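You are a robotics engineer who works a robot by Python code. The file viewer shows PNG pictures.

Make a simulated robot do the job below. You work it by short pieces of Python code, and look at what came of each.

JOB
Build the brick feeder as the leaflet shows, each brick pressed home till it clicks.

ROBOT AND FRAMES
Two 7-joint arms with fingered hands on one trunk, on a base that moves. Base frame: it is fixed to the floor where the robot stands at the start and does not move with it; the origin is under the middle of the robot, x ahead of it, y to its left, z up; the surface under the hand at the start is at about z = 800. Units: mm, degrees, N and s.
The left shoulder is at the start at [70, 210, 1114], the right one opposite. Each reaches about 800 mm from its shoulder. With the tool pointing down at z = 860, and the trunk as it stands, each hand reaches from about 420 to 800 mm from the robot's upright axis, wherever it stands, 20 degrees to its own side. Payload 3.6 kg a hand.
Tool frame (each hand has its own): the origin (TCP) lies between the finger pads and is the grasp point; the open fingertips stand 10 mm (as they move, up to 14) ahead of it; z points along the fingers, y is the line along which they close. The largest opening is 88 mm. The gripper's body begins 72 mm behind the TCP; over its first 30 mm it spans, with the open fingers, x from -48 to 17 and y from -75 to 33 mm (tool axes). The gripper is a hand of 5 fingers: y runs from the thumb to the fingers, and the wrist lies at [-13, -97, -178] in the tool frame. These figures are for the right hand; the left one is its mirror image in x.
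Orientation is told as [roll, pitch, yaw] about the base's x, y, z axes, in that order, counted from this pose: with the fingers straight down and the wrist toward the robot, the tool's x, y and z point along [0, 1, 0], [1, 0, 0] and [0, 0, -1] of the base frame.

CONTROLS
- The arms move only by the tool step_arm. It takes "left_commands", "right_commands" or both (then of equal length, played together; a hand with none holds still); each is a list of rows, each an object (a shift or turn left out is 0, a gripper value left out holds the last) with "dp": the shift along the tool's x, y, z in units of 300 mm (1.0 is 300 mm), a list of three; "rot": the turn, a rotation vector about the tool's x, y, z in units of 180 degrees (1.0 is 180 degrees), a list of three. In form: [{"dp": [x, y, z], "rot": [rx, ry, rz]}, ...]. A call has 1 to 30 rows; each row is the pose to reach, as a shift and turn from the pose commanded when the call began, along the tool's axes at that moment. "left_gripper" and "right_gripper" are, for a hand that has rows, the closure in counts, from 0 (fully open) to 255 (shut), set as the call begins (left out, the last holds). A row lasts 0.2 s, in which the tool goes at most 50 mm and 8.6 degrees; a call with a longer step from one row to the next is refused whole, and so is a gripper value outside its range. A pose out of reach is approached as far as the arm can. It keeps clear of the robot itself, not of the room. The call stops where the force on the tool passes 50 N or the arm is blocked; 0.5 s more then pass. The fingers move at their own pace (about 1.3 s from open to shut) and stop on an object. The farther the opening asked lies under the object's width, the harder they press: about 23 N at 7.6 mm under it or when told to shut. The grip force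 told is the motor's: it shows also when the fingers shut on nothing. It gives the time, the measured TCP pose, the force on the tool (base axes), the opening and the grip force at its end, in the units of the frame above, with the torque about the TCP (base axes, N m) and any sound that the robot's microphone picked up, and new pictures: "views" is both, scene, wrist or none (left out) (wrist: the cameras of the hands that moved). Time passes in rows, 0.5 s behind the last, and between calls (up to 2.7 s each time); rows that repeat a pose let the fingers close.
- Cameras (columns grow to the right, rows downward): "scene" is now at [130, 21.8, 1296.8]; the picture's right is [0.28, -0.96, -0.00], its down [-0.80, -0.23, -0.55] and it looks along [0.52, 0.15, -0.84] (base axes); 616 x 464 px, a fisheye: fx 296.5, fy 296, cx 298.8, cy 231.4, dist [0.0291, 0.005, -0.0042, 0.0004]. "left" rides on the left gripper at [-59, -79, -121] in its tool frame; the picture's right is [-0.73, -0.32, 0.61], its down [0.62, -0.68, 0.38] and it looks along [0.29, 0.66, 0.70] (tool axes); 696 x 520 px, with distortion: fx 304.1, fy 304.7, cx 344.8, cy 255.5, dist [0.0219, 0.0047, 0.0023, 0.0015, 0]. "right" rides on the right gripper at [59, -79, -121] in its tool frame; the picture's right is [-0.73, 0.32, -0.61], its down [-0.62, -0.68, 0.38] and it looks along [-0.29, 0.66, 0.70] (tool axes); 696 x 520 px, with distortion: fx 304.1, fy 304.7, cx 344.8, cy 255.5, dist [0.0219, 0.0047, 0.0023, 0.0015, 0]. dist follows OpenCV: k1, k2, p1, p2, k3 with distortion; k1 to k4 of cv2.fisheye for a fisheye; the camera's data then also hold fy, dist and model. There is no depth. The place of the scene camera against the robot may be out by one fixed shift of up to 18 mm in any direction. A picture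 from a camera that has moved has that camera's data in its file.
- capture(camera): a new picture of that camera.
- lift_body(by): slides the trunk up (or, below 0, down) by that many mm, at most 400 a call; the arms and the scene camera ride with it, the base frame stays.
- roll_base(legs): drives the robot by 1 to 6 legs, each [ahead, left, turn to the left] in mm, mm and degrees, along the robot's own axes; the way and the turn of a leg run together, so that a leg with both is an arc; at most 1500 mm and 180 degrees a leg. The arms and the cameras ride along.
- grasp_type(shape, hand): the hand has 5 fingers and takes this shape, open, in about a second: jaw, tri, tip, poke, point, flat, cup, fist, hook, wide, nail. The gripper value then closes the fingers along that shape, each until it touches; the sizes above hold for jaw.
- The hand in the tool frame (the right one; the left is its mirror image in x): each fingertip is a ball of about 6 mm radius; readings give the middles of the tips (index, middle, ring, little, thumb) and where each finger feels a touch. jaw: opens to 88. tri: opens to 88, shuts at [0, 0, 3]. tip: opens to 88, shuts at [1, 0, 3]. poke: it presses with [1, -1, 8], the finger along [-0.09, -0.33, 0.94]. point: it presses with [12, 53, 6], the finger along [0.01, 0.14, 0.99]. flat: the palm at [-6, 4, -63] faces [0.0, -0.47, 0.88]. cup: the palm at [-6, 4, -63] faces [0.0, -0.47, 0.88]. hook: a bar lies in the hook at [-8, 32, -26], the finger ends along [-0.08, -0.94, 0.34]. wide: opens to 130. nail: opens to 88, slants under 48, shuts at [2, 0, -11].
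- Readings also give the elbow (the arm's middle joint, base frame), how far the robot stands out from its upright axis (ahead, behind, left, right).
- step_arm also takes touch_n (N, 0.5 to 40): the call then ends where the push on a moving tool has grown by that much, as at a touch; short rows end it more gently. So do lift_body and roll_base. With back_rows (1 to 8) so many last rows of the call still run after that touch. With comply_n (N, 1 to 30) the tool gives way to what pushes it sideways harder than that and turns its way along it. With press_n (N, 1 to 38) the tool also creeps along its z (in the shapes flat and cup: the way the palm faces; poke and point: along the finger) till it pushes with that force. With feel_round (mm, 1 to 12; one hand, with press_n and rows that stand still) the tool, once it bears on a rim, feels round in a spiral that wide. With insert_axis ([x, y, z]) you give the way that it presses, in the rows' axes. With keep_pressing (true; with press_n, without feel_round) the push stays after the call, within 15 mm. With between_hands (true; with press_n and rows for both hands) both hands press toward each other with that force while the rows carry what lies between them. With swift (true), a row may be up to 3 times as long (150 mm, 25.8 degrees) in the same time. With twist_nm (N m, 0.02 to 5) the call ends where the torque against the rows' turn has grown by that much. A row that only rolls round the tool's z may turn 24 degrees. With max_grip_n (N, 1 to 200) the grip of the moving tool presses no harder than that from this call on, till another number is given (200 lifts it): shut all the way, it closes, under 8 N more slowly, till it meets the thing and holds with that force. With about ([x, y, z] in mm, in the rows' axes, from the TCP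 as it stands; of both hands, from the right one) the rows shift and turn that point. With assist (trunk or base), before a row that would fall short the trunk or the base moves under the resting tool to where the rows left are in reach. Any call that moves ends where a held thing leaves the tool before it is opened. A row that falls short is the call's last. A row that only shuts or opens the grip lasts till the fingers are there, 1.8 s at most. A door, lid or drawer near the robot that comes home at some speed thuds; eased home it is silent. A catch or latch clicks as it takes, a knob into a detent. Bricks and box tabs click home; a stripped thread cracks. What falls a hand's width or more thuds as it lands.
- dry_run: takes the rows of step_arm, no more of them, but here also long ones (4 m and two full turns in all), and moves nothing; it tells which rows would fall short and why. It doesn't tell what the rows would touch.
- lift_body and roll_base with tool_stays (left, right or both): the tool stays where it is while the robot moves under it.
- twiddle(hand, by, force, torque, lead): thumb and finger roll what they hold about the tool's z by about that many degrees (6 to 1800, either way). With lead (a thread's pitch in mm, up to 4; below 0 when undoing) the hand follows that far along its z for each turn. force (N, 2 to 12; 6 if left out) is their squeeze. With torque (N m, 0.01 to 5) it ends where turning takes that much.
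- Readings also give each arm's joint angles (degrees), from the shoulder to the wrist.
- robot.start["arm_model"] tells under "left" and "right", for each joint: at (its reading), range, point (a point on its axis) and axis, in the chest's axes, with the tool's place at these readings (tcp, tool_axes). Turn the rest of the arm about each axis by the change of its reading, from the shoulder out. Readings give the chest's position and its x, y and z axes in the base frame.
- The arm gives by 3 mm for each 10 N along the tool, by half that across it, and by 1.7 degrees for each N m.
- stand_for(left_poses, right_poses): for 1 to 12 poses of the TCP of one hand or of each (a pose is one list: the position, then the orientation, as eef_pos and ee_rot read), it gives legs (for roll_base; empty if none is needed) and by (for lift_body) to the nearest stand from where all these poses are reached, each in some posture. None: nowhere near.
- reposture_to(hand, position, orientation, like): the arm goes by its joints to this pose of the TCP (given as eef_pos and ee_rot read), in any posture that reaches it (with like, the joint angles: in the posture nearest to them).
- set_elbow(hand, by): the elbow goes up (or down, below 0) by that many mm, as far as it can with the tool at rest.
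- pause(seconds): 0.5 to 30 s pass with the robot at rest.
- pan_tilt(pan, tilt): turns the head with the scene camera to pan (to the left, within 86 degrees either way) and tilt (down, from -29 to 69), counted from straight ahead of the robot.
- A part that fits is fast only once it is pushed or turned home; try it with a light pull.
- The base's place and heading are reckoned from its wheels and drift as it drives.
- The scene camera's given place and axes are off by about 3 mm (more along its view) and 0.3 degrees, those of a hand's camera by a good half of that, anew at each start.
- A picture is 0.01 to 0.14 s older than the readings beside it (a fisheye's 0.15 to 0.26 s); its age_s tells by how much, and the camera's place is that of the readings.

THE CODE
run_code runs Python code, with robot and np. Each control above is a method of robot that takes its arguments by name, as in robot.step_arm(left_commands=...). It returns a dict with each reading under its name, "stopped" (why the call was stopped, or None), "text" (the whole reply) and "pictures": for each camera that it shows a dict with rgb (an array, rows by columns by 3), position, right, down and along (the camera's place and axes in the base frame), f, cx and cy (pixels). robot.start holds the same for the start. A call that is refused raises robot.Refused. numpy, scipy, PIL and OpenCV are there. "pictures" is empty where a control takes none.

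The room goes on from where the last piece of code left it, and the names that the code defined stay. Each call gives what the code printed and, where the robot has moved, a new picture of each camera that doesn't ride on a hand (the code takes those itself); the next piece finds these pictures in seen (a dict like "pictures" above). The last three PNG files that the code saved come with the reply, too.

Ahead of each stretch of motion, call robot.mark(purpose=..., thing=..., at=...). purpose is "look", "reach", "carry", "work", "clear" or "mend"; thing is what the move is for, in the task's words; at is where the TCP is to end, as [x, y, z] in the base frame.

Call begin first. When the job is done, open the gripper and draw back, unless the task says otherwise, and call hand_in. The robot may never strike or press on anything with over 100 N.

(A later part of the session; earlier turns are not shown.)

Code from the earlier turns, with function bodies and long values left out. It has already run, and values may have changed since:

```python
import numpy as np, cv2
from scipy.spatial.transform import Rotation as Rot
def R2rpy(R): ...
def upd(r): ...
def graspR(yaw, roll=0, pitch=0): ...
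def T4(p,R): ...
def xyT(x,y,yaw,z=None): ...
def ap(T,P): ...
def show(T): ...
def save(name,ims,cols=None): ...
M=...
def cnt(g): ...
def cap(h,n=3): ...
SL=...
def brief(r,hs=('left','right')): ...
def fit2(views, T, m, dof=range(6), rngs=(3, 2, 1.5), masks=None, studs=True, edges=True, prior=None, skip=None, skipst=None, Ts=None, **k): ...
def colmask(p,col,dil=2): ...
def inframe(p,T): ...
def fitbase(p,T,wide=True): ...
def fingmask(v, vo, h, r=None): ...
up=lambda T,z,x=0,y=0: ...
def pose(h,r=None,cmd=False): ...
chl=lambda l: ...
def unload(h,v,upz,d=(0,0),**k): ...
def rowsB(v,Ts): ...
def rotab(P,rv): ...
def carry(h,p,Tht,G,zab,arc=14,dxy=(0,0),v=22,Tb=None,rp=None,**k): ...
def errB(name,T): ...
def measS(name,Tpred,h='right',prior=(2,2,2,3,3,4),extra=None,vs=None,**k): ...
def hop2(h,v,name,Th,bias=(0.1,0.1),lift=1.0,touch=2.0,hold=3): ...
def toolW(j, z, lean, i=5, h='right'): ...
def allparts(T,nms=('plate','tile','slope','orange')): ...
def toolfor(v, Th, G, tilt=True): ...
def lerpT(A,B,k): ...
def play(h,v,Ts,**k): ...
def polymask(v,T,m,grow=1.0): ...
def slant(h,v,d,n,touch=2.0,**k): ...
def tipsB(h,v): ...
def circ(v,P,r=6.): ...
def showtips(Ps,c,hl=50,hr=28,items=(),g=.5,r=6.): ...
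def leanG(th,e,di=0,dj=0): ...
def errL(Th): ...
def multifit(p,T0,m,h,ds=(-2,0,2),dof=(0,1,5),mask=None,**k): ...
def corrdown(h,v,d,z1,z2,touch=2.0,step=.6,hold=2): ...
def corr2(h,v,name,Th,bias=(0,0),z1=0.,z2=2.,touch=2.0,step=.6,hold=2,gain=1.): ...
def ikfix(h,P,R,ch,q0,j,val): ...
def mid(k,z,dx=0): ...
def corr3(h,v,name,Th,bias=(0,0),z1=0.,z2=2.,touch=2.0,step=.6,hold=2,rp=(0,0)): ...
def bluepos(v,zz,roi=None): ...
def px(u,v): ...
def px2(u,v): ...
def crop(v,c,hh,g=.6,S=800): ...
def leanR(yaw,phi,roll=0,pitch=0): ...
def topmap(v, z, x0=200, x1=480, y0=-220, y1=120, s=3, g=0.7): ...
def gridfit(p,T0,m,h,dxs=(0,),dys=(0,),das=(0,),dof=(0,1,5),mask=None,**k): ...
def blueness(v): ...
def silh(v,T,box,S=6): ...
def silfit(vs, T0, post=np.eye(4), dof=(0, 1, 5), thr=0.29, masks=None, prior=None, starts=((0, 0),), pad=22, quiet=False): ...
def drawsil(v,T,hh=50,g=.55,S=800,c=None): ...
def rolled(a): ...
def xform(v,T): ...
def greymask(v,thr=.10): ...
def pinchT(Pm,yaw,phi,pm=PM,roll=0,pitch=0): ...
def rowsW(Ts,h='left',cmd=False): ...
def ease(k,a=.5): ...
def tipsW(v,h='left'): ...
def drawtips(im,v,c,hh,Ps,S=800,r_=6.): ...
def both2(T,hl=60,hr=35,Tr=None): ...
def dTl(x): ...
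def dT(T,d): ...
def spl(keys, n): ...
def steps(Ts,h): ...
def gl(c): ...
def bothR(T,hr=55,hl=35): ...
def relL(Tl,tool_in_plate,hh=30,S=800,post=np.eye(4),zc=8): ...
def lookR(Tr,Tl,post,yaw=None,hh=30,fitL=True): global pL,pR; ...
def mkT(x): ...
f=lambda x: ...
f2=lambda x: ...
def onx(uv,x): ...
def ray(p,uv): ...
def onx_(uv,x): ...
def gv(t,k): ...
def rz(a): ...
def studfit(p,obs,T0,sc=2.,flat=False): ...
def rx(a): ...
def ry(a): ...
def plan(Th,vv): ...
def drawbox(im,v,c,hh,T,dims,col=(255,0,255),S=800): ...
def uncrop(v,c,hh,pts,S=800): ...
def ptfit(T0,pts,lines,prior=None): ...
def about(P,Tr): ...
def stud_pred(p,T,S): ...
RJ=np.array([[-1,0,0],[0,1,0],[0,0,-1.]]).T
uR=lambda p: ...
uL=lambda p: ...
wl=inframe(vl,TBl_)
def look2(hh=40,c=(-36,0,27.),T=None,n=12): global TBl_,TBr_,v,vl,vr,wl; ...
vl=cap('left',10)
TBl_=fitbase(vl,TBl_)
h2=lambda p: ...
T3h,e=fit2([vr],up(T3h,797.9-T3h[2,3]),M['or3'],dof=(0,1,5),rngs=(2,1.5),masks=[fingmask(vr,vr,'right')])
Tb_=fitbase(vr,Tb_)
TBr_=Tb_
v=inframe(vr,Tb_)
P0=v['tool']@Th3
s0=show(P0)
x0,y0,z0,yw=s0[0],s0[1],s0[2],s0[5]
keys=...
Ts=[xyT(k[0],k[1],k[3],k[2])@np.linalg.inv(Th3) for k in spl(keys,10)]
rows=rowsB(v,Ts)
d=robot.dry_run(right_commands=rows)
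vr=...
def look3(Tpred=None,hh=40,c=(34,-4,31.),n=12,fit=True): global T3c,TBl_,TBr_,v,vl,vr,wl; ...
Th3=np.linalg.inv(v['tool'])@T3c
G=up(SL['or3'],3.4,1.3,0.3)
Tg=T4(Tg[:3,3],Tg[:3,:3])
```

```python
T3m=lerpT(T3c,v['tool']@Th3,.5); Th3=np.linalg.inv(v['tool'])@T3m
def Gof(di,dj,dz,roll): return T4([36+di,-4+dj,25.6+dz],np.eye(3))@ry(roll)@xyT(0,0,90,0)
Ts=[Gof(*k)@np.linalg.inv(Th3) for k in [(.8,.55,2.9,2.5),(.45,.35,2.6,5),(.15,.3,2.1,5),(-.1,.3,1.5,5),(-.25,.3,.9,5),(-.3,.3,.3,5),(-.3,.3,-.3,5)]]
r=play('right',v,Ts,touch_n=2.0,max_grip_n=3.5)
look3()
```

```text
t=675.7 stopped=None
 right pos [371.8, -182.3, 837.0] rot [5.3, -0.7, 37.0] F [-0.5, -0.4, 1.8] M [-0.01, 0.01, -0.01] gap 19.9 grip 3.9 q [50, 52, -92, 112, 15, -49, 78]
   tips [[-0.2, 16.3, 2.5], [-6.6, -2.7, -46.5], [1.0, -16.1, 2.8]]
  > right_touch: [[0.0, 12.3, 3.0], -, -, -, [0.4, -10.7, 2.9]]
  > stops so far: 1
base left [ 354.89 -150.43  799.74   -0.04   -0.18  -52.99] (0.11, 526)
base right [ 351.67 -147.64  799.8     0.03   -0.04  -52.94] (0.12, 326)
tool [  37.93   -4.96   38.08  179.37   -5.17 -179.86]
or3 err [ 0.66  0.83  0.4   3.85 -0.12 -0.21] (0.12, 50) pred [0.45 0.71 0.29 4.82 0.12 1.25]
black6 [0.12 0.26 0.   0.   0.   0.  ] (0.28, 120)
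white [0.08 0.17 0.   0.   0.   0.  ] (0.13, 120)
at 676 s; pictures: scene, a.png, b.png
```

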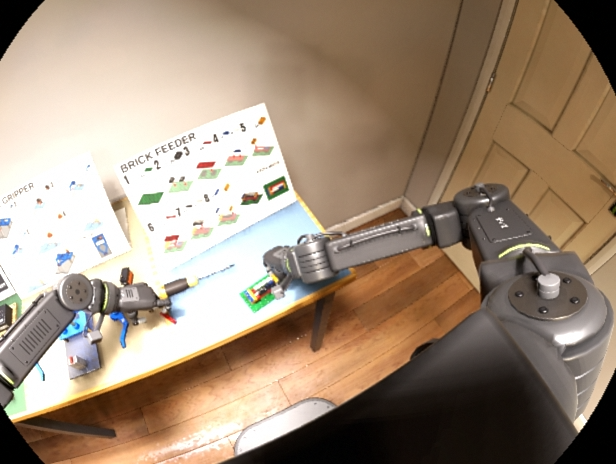

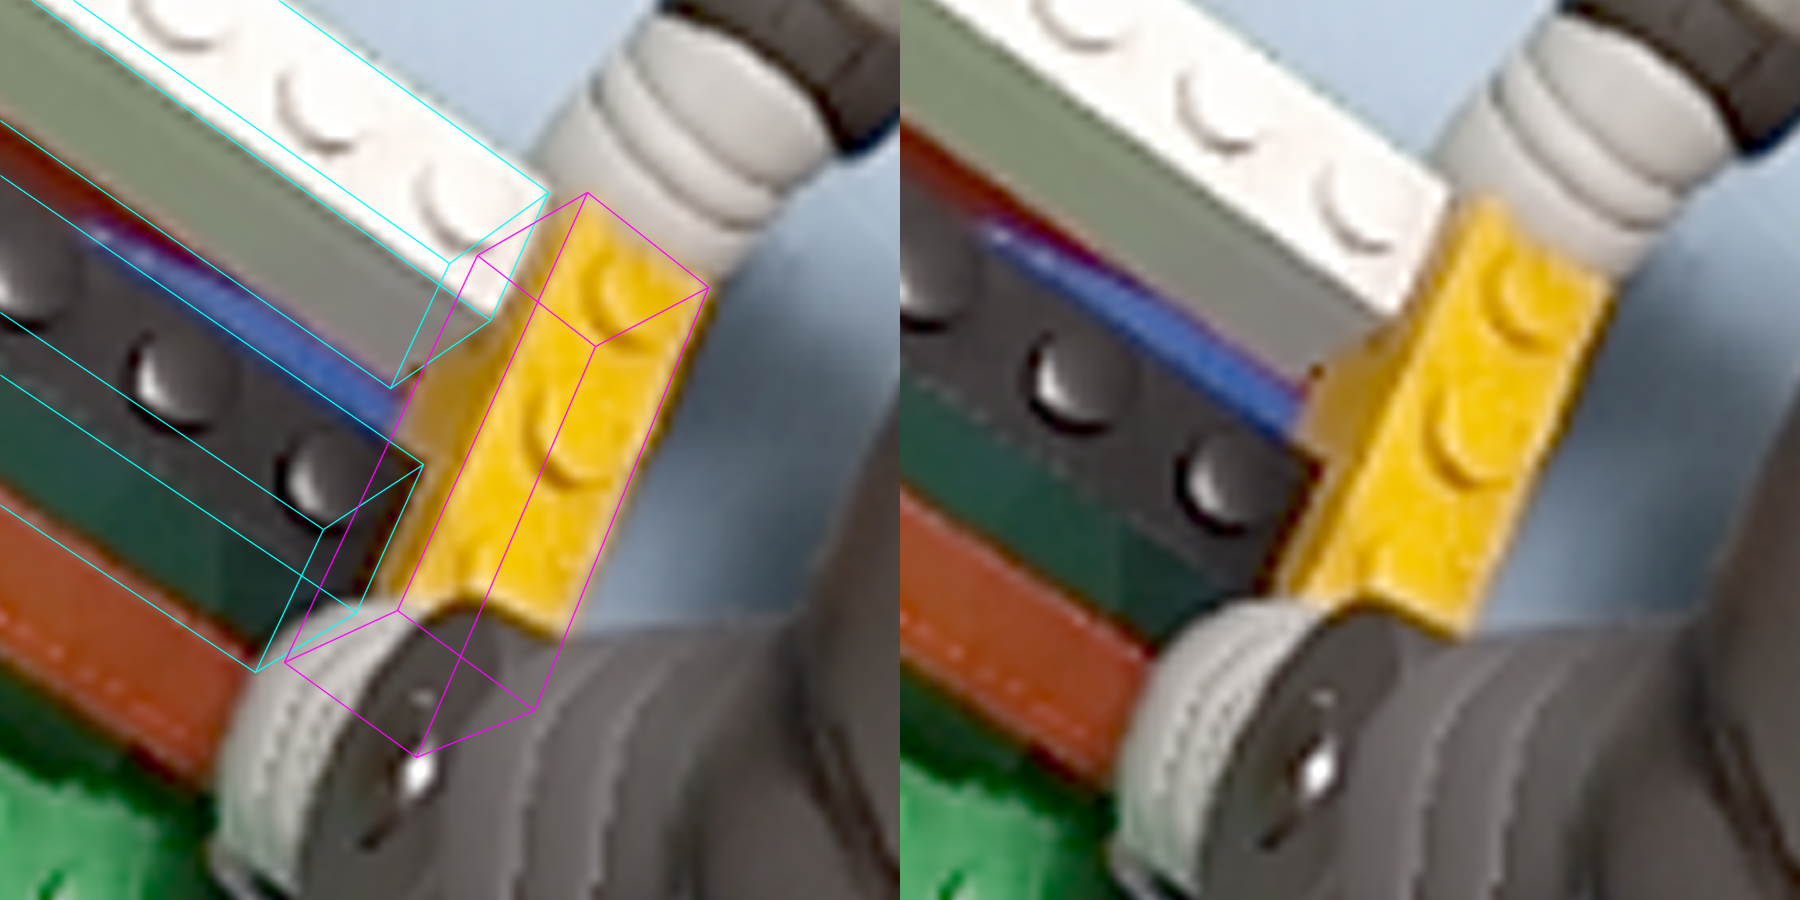

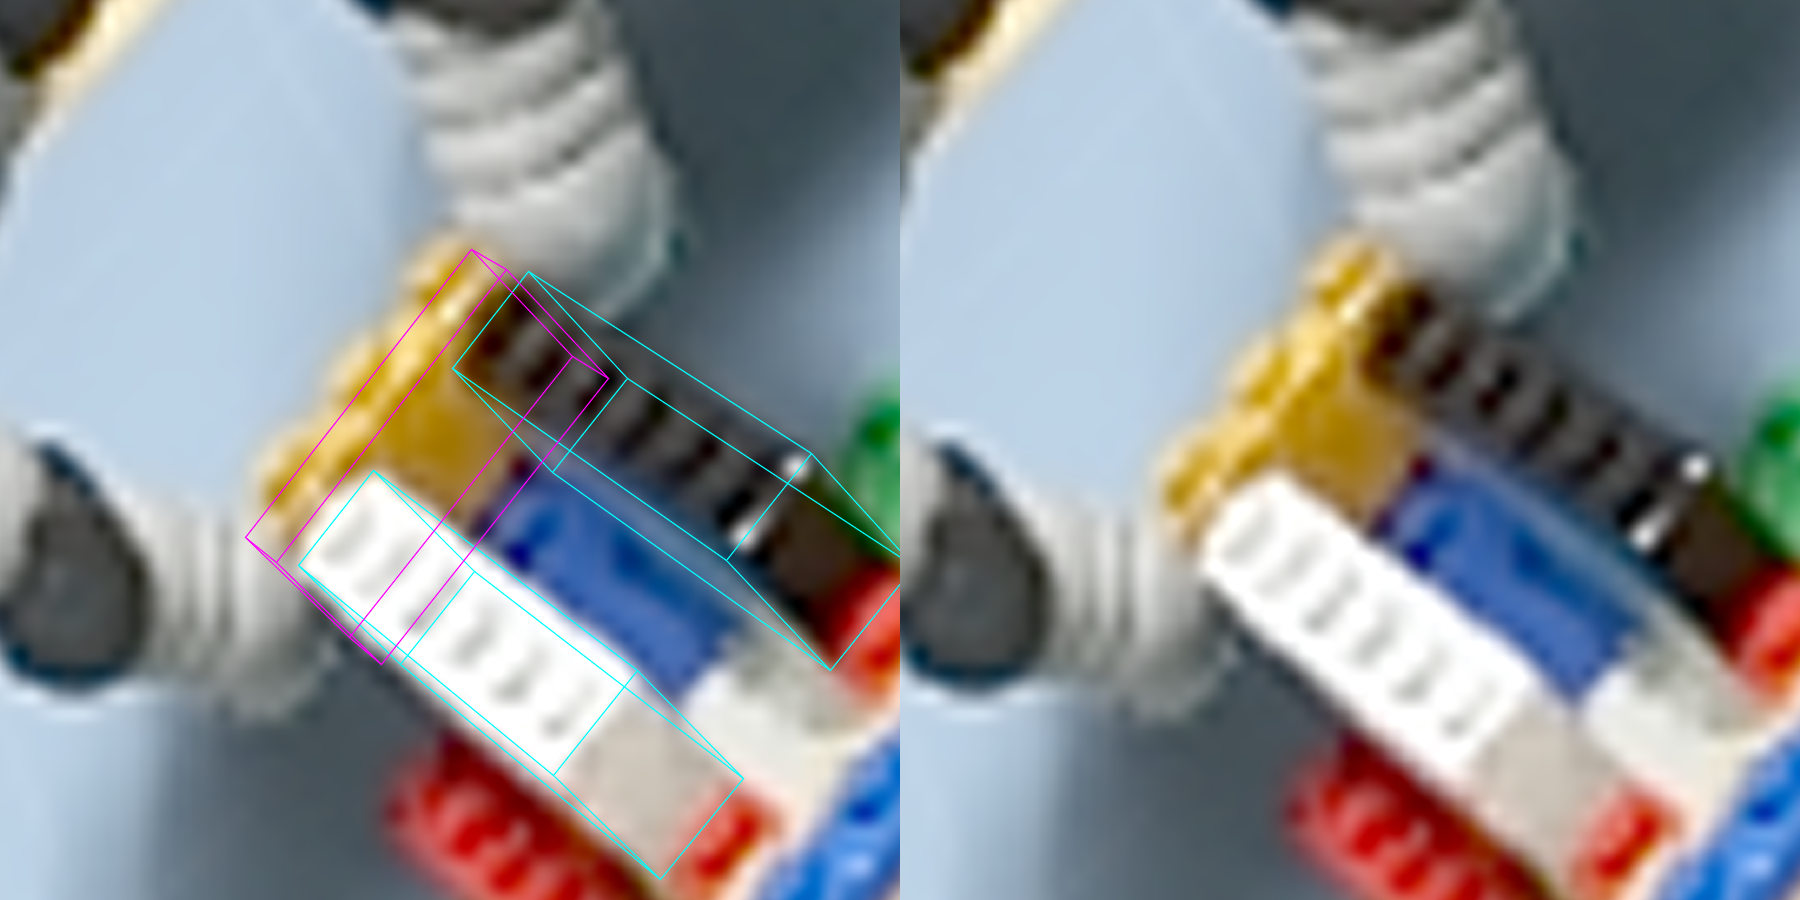

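```python
T0=v['tool']; Tg=T4([37.0,-3.5,53],RJ)
robot.mark(purpose='clear',thing='orange 1x3 brick',at=[float(x) for x in ap(TBr_,Tg[None,:3,3])[0]])
Ts=[up(T0,.3),up(T0,.5),up(T0,4),lerpT(up(T0,10),Tg,.35),Tg]
r=play('right',v,Ts,right_gripper=cnt(31))
look3(Tpred=Gof(.2,.2,1.4,0))
```

```text
t=678.1 stopped=None
 right pos [372.3, -178.8, 852.5] rot [0.5, -0.2, 36.9] F [-0.1, -0.5, -0.3] M [-0.03, 0.01, 0.01] gap 30.5 grip 0.1 q [52, 51, -92, 115, 16, -57, 76]
   tips [[-0.1, 21.2, 2.8], [-6.5, -3.8, -39.4], [-0.1, -21.9, 3.2]]
  > stops so far: 1
base left [ 355.08 -150.42  799.63   -0.06   -0.19  -53.  ] (0.12, 528)
base right [ 353.2  -148.83  799.66    0.04   -0.06  -53.08] (0.1, 412)
tool [  35.91   -2.35   53.8   179.64   -0.43 -179.97]
or3 err [ 0.52  0.25  1.37  2.39 -0.18 -0.53] (0.14, 59) pred [0.2 0.2 1.4 0.  0.  0. ]
black6 [0.17 0.15 0.   0.   0.   0.  ] (0.2, 120)
white [0.11 0.2  0.   0.   0.   0.  ] (0.1, 120)
at 678 s; pictures: scene, a.png, b.png
```

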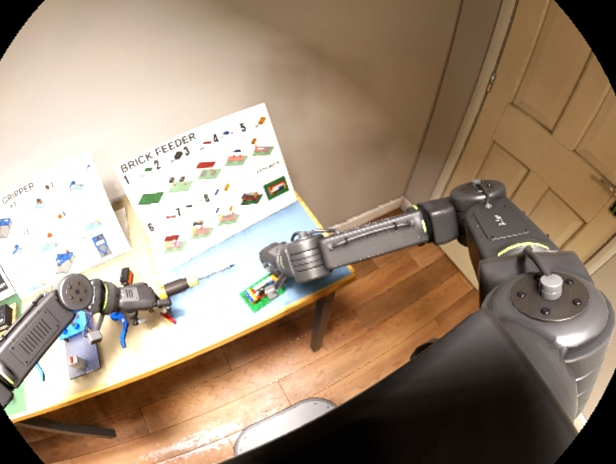

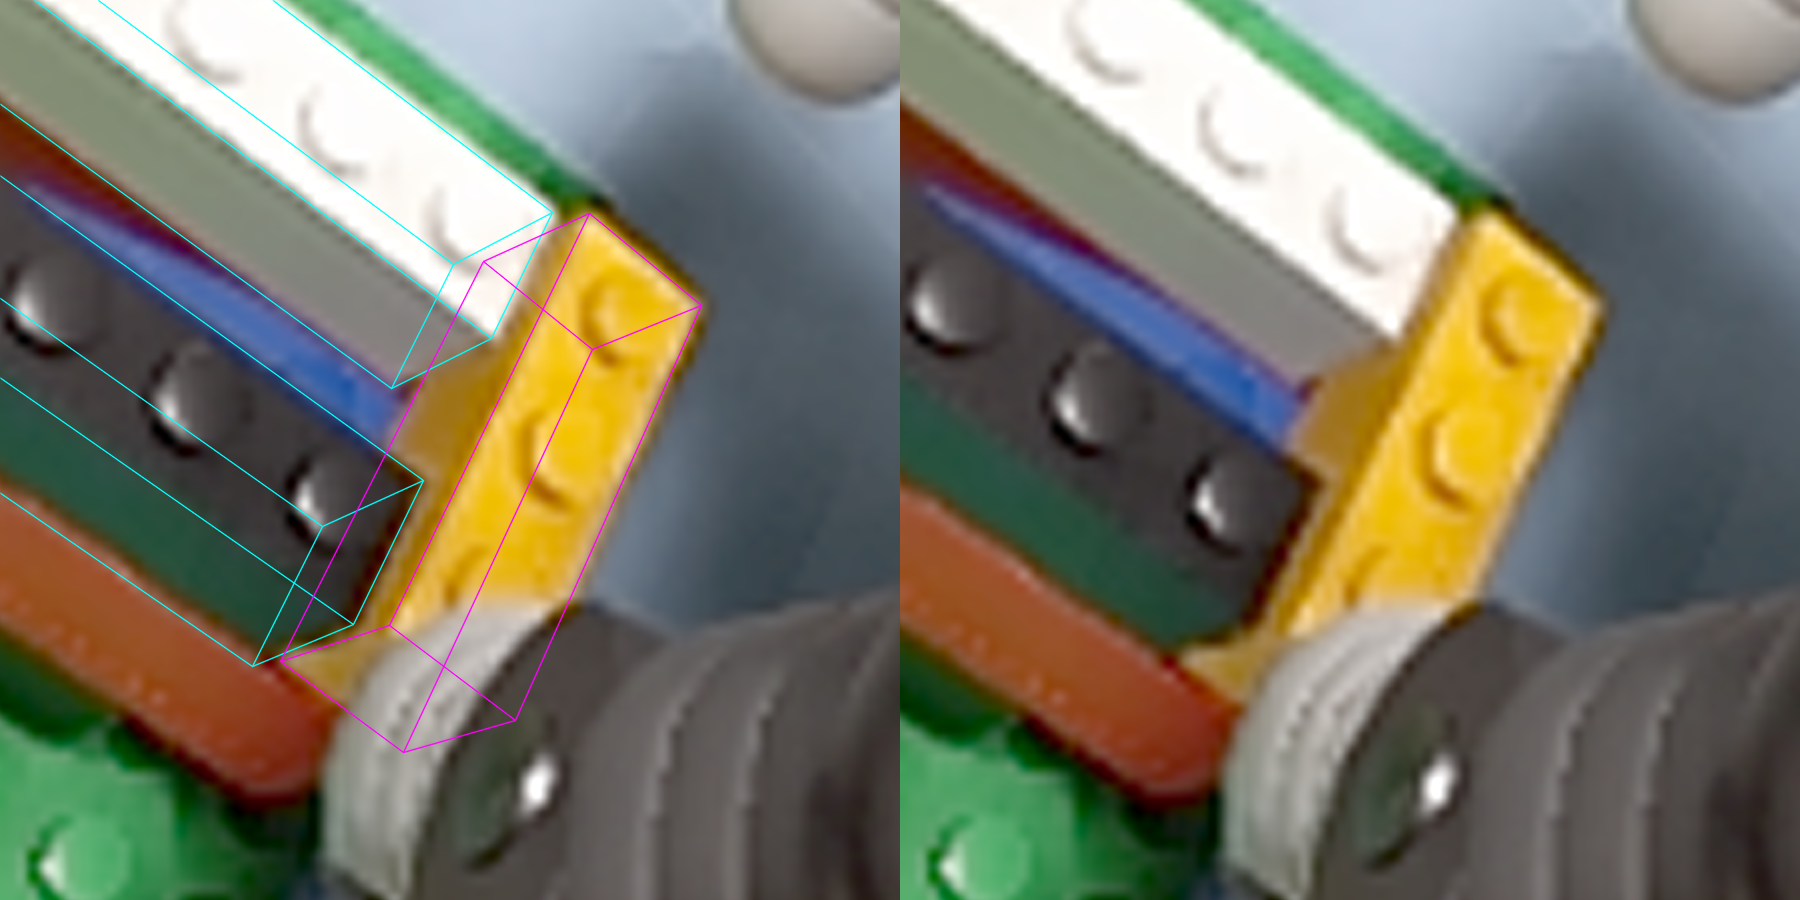

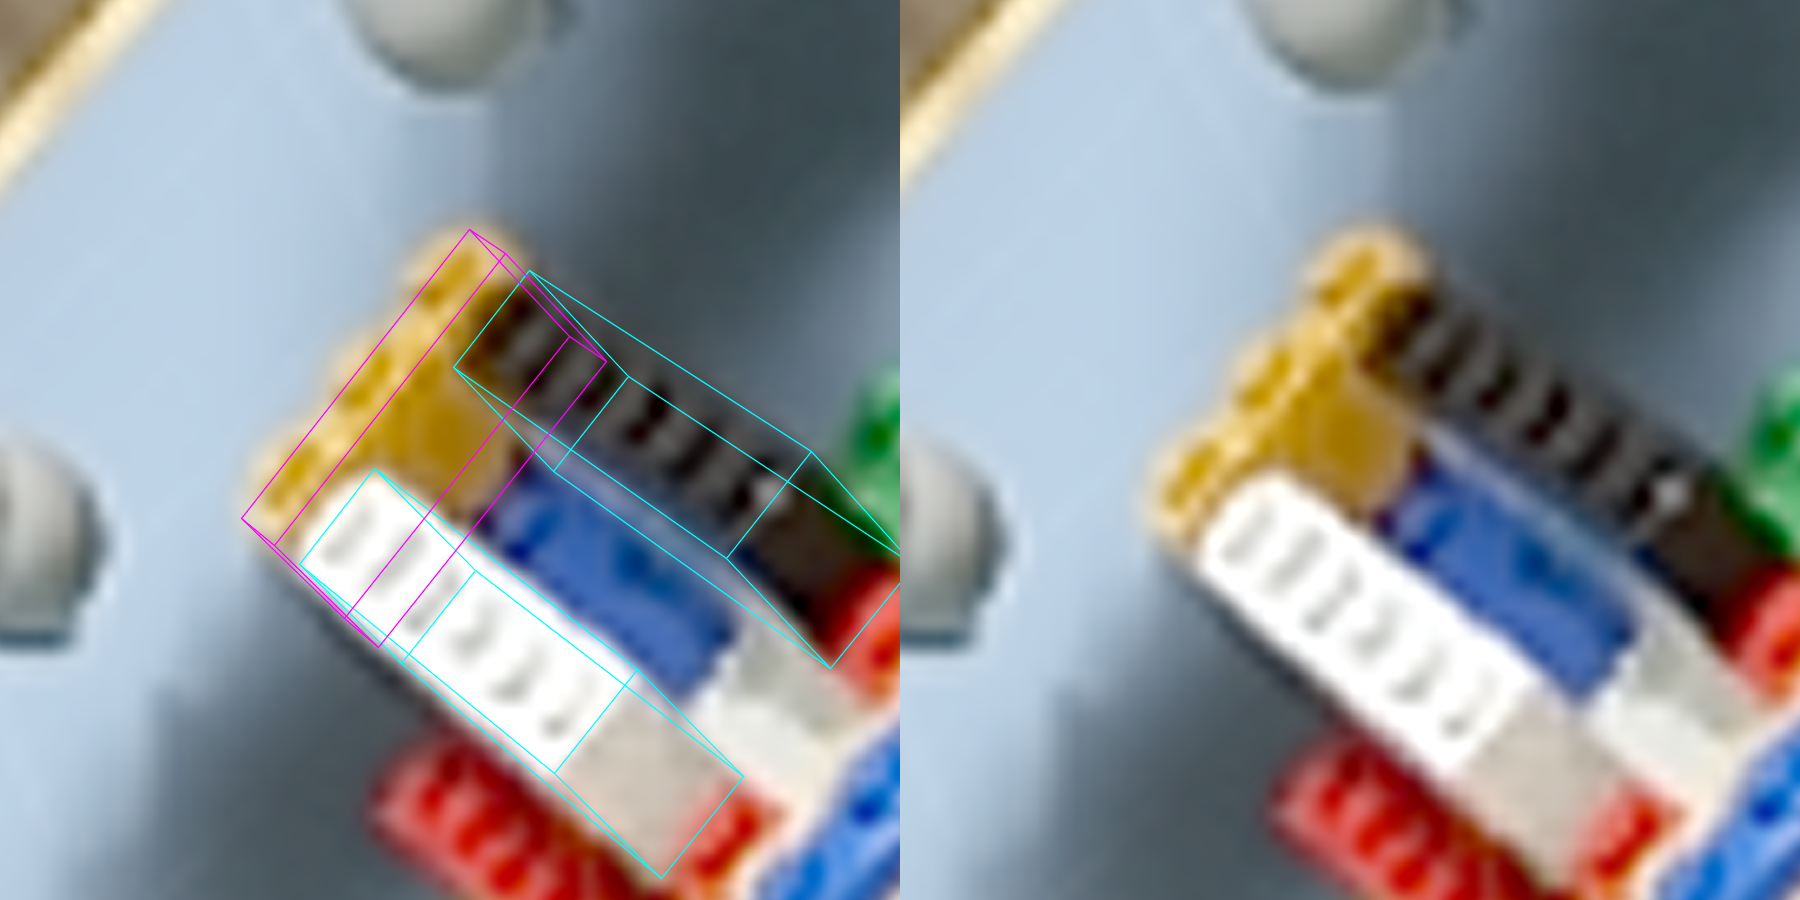

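```python
robot.mark(purpose='work',thing='orange 1x3 brick',at=[float(x) for x in ap(TBr_,np.array([[36,-3.5,46.]]))[0]])
Ts=[T4(p,RJ) for p in ([36.3,-2.9,53.3],[36.6,-3.3,52.6],[36.7,-3.4,52],[36.7,-3.4,51.2],[36.5,-3.4,50.3],[36.3,-3.4,49.4],[36.1,-3.4,48.5],[35.9,-3.4,47.6],[35.7,-3.4,46.7],[35.5,-3.4,45.8])]
r=play('right',v,Ts,right_gripper=cnt(5),max_grip_n=7,touch_n=4.0)
look3(Tpred=Gof(.2,.2,1.4,0)); print(np.round(tipsW(v,'right'),1))
```

```text
t=681.1 stopped=stopped in row 10 (right hand): the force on the tool changed by as much as was asked; the commanded pose now lies on the row's line, as far along as the tool got
 right pos [371.6, -180.7, 846.1] rot [0.2, 0.1, 37.0] F [0.6, 0.4, 3.0] M [-0.03, -0.03, -0.02] gap 4.1 grip 6.5 q [52, 50, -94, 114, 15, -57, 76]
   tips [[1.9, 4.5, 2.0], [-6.7, -2.5, -48.8], [0.8, -3.7, 1.1]]
  > stops so far: 1
base left [ 354.95 -150.47  799.69   -0.03   -0.17  -53.12] (0.11, 528)
base right [ 352.9  -147.8   797.66   -0.03    0.03  -53.21] (0.13, 408)
tool [  35.86   -3.61   47.04  179.92    0.02 -179.79]
or3 err [ 0.21  0.23  1.36 -0.65 -0.4  -0.14] (0.15, 39) pred [0.2 0.2 1.4 0.  0.  0. ]
black6 [0.12 0.16 0.   0.   0.   0.  ] (0.27, 120)
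white [0.12 0.19 0.   0.   0.   0.  ] (0.08, 116)
[[33.9  0.9 45. ]
 [35.1 -7.3 45.9]]
at 681 s; pictures: scene, a.png, b.png
```

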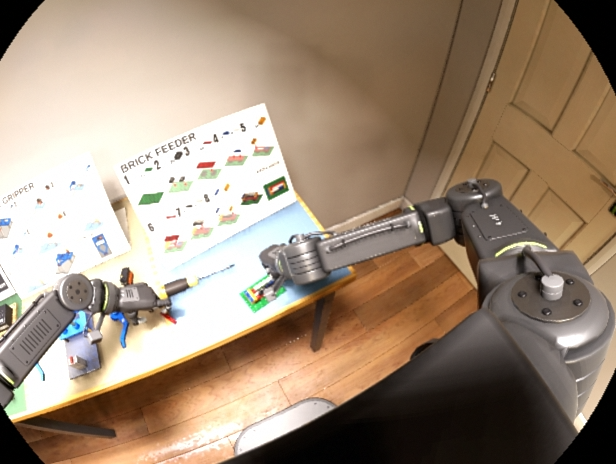

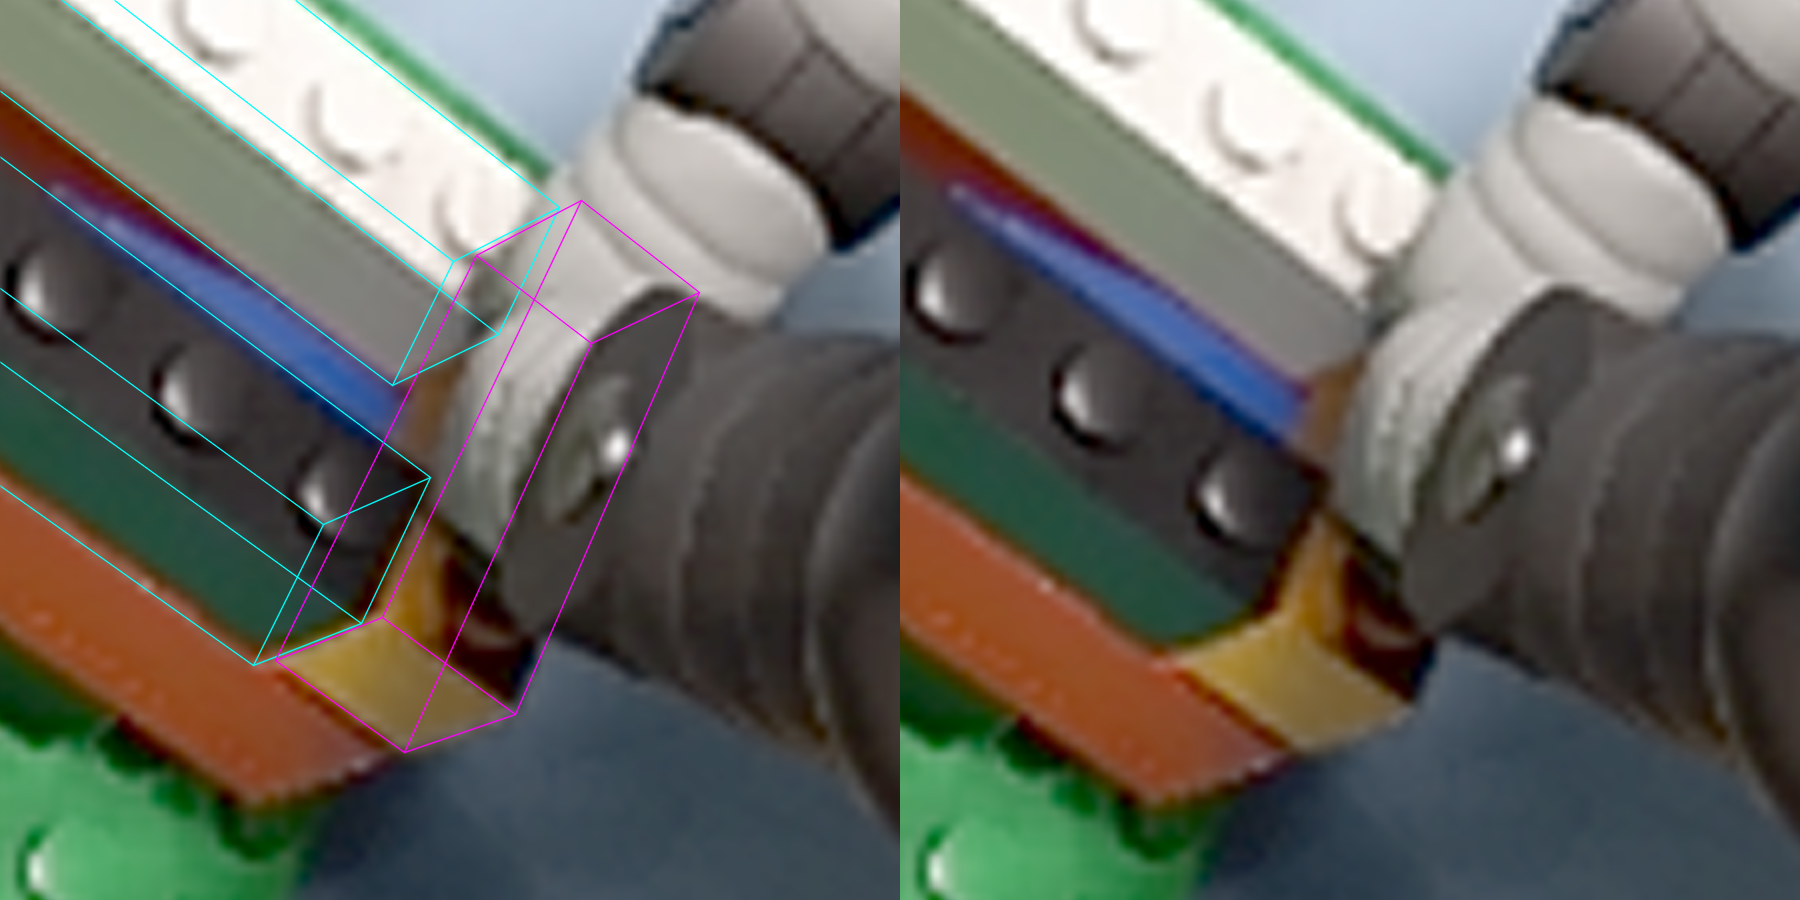

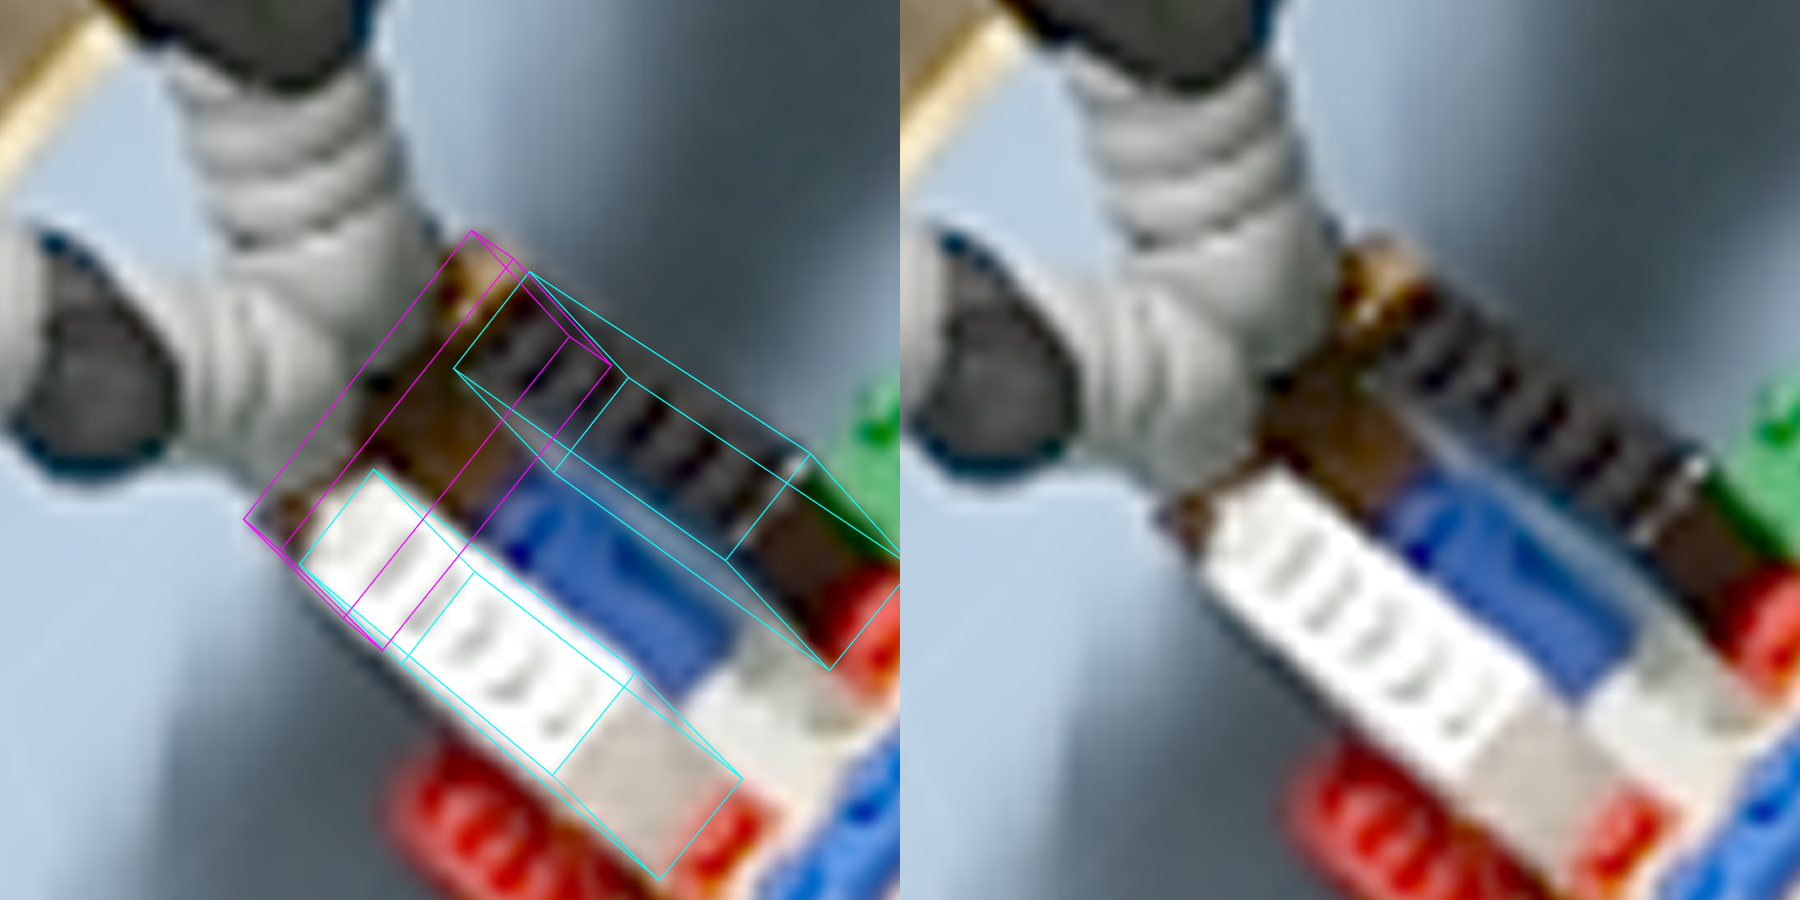

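```python
e=v['tool'][:3,:3].T@np.array([1.2,0,0])/300
rows=[{'dp':[float(x) for x in e*min(1,(k+1)/5)]} for k in range(11)]
r=upd(robot.step_arm(right_commands=rows,press_n=35)); brief(r,('right',))
look3(Tpred=Gof(.15,.2,.3,0)); print(np.round(tipsW(v,'right'),1))
```

```text
t=683.9 stopped=None
 right pos [372.0, -179.3, 843.7] rot [-0.1, -0.2, 36.7] F [-1.0, -0.9, 34.1] M [0.03, 0.12, 0.02] gap 5.4 grip 1.7 q [52, 50, -93, 113, 15, -56, 77]
   tips [[2.1, 2.7, 1.8], [-6.9, -3.3, -45.9], [-0.2, -4.4, 1.1]]
  > right_mean force: [-0.83, -2.1, 34.74]
  > right_touch: [[3.1, 3.6, 5.5], -, -, -, [1.4, -5.1, 7.3]]
  > heard: click
  > stops so far: 1
base left [ 356.63 -150.42  800.98   -0.02   -0.19  -53.04] (0.11, 524)
base right [ 351.99 -148.4   798.28   -0.06    0.02  -53.16] (0.13, 404)
tool [ 35.21  -3.11  45.01 179.63   0.26 179.85]
or3 err [ 0.26 -0.03  0.28 -0.56  0.61 -0.68] (0.16, 37) pred [0.15 0.2  0.3  0.   0.   0.  ]
black6 [0.2  0.15 0.   0.   0.   0.  ] (0.28, 120)
white [0.2  0.14 0.   0.   0.   0.  ] (0.11, 111)
[[33.1 -0.4 43.2]
 [35.4 -7.5 43.9]]
at 684 s; pictures: scene, a.png, b.png
```

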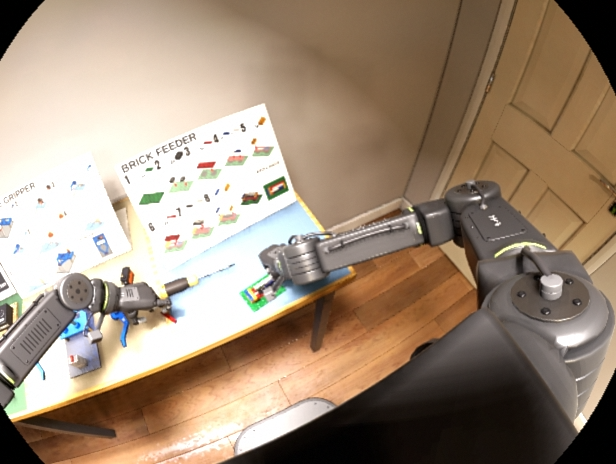

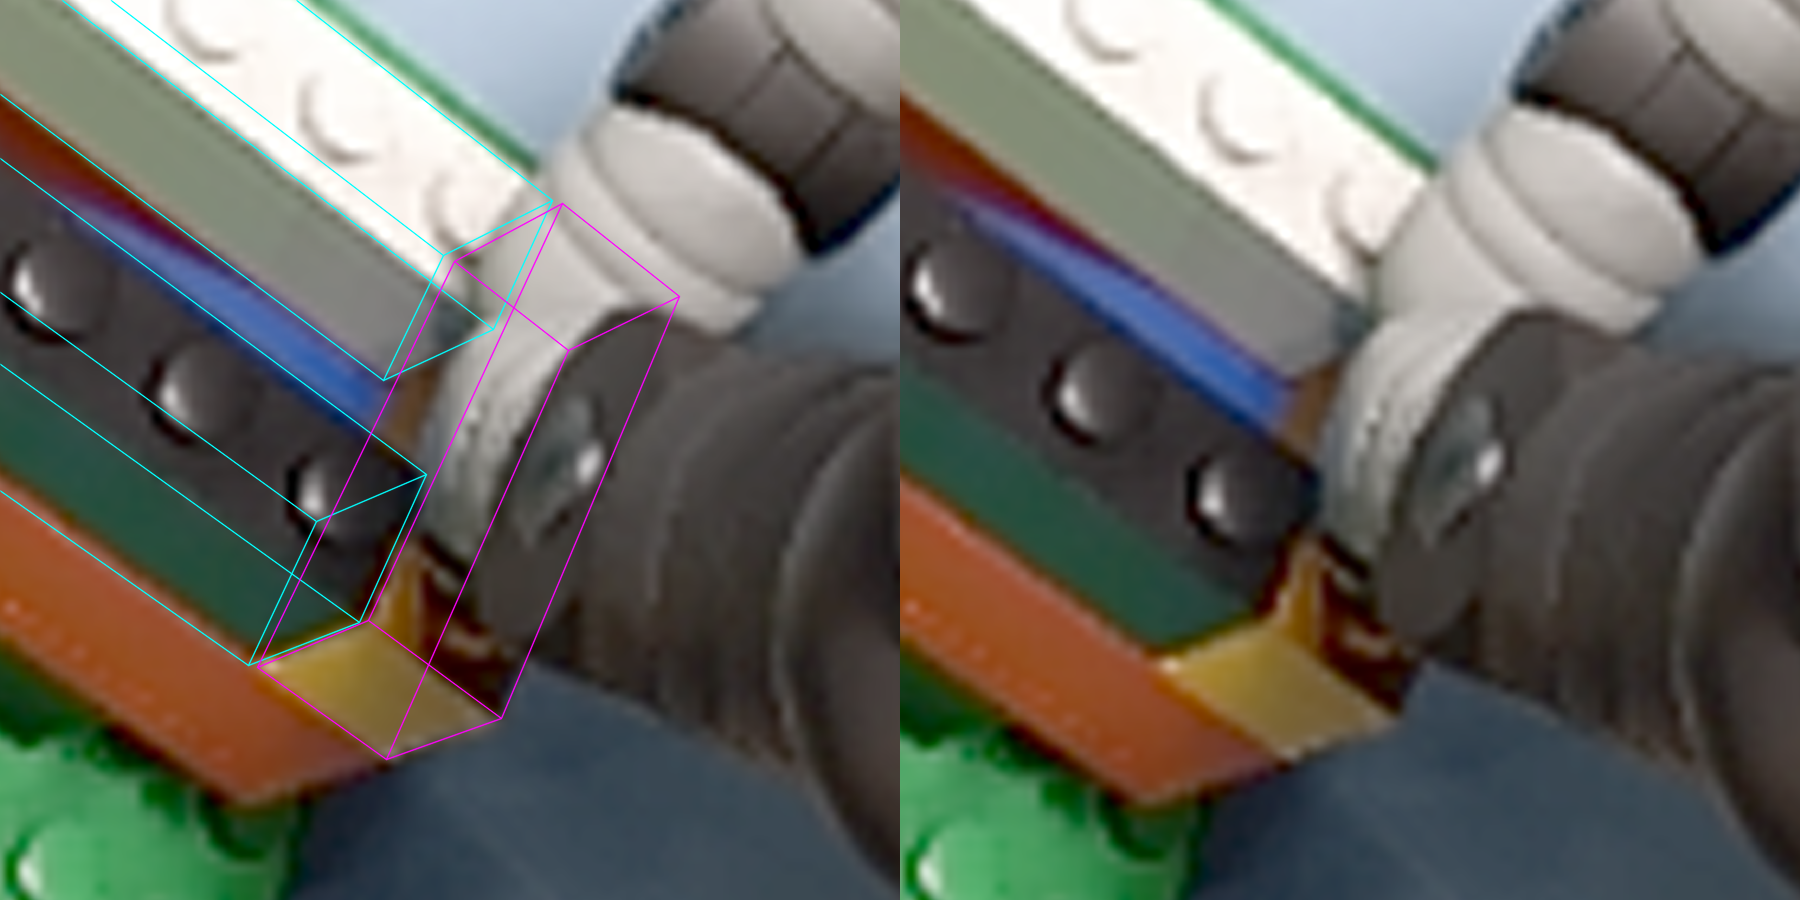

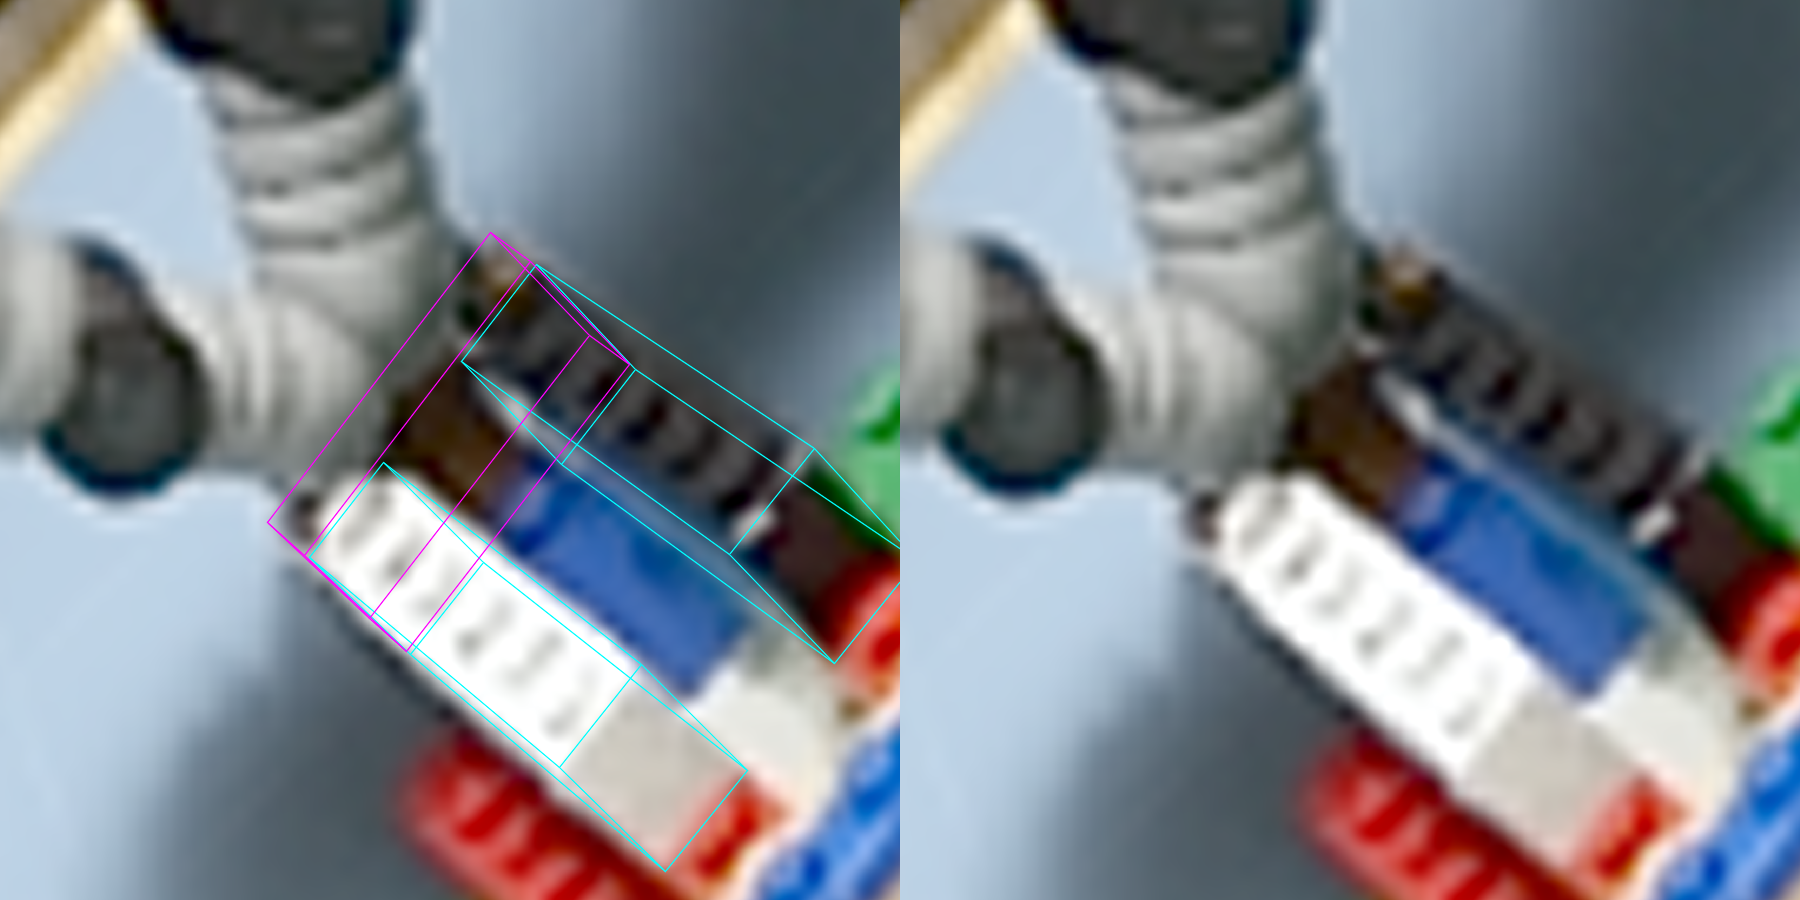

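```python
Pg=ap(TBr_,np.array([[85,-10,100.]]))[0]
robot.mark(purpose='clear',thing='brick feeder',at=[float(x) for x in Pg])
r=unload('right',v,20)
p0,Ra=pose('right'); y0=R2rpy(Ra)[2]
keys=[(0,*p0,y0),(1,p0[0],p0[1],p0[2]+10,y0),(2,*(p0+(Pg-p0)*[.2,.2,.55]),y0),(4,*(p0+(Pg-p0)*[.8,.8,.94]),y0),(5,*Pg,y0)]
Ts=[T4(k[:3],graspR(k[3])) for k in spl(keys,5)]
rows=rowsW(Ts,'right'); d=robot.dry_run(right_commands=rows); print(d['text'][:60],steps(Ts,'right'))
if d['text'].startswith('every'):
    r=upd(robot.step_arm(right_commands=rows,right_gripper=0,max_grip_n=200)); brief(r)
vr=cap('right',16); vl=cap('left',12)
save('a.png',[cv2.resize((255*(vr['rgb']/255.)**.7).astype(np.uint8),None,fx=2.5,fy=2.5,interpolation=cv2.INTER_CUBIC)])
save('b.png',[cv2.resize((255*(vl['rgb']/255.)**.8).astype(np.uint8),None,fx=2.5,fy=2.5,interpolation=cv2.INTER_CUBIC)])
```

```text
t=685.3 stopped=stopped in row 4 (right hand): the held thing left the tool; the commanded pose is now the measured one
 right pos [374.1, -182.1, 852.8] rot [-0.3, 0.2, 36.4] F [-0.8, 0.1, 0.1] M [0.0, 0.02, -0.03] gap 6.2 grip 0.1 q [52, 51, -92, 115, 16, -58, 76]
   tips [[1.0, 8.3, 3.5], [-7.3, -2.4, -40.3], [0.1, -8.8, 1.8]]
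  > stops so far: 1
every row is in reach
right fingertips at the last pose, as  (np.float64(17.537715108535394), np.float64(0.36055500081778613))
t=687.0 stopped=None
 left pos [261.5, 82.2, 864.1] rot [0.0, 0.0, -62.0] F [-0.2, -0.3, 0.3] M [-0.04, 0.0, 0.01] gap 39.1 grip 0.0 q [52, 46, -77, 91, 95, -50, -57]
   tips [[-1.2, 25.9, -10.6], [7.0, -2.8, -40.0], [-1.0, -25.5, -10.4]]
 right pos [394.7, -221.5, 897.5] rot [0.2, -0.1, 36.6] F [0.2, 0.2, 0.8] M [0.01, 0.02, -0.02] gap 79.0 grip 0.1 q [56, 61, -90, 121, 24, -56, 70]
   tips [[0.1, 45.4, 2.9], [-7.5, -3.6, -39.0], [-0.2, -49.5, 1.9]]
  > stops so far: 1
at 688 s; pictures: scene, a.png, b.png
```

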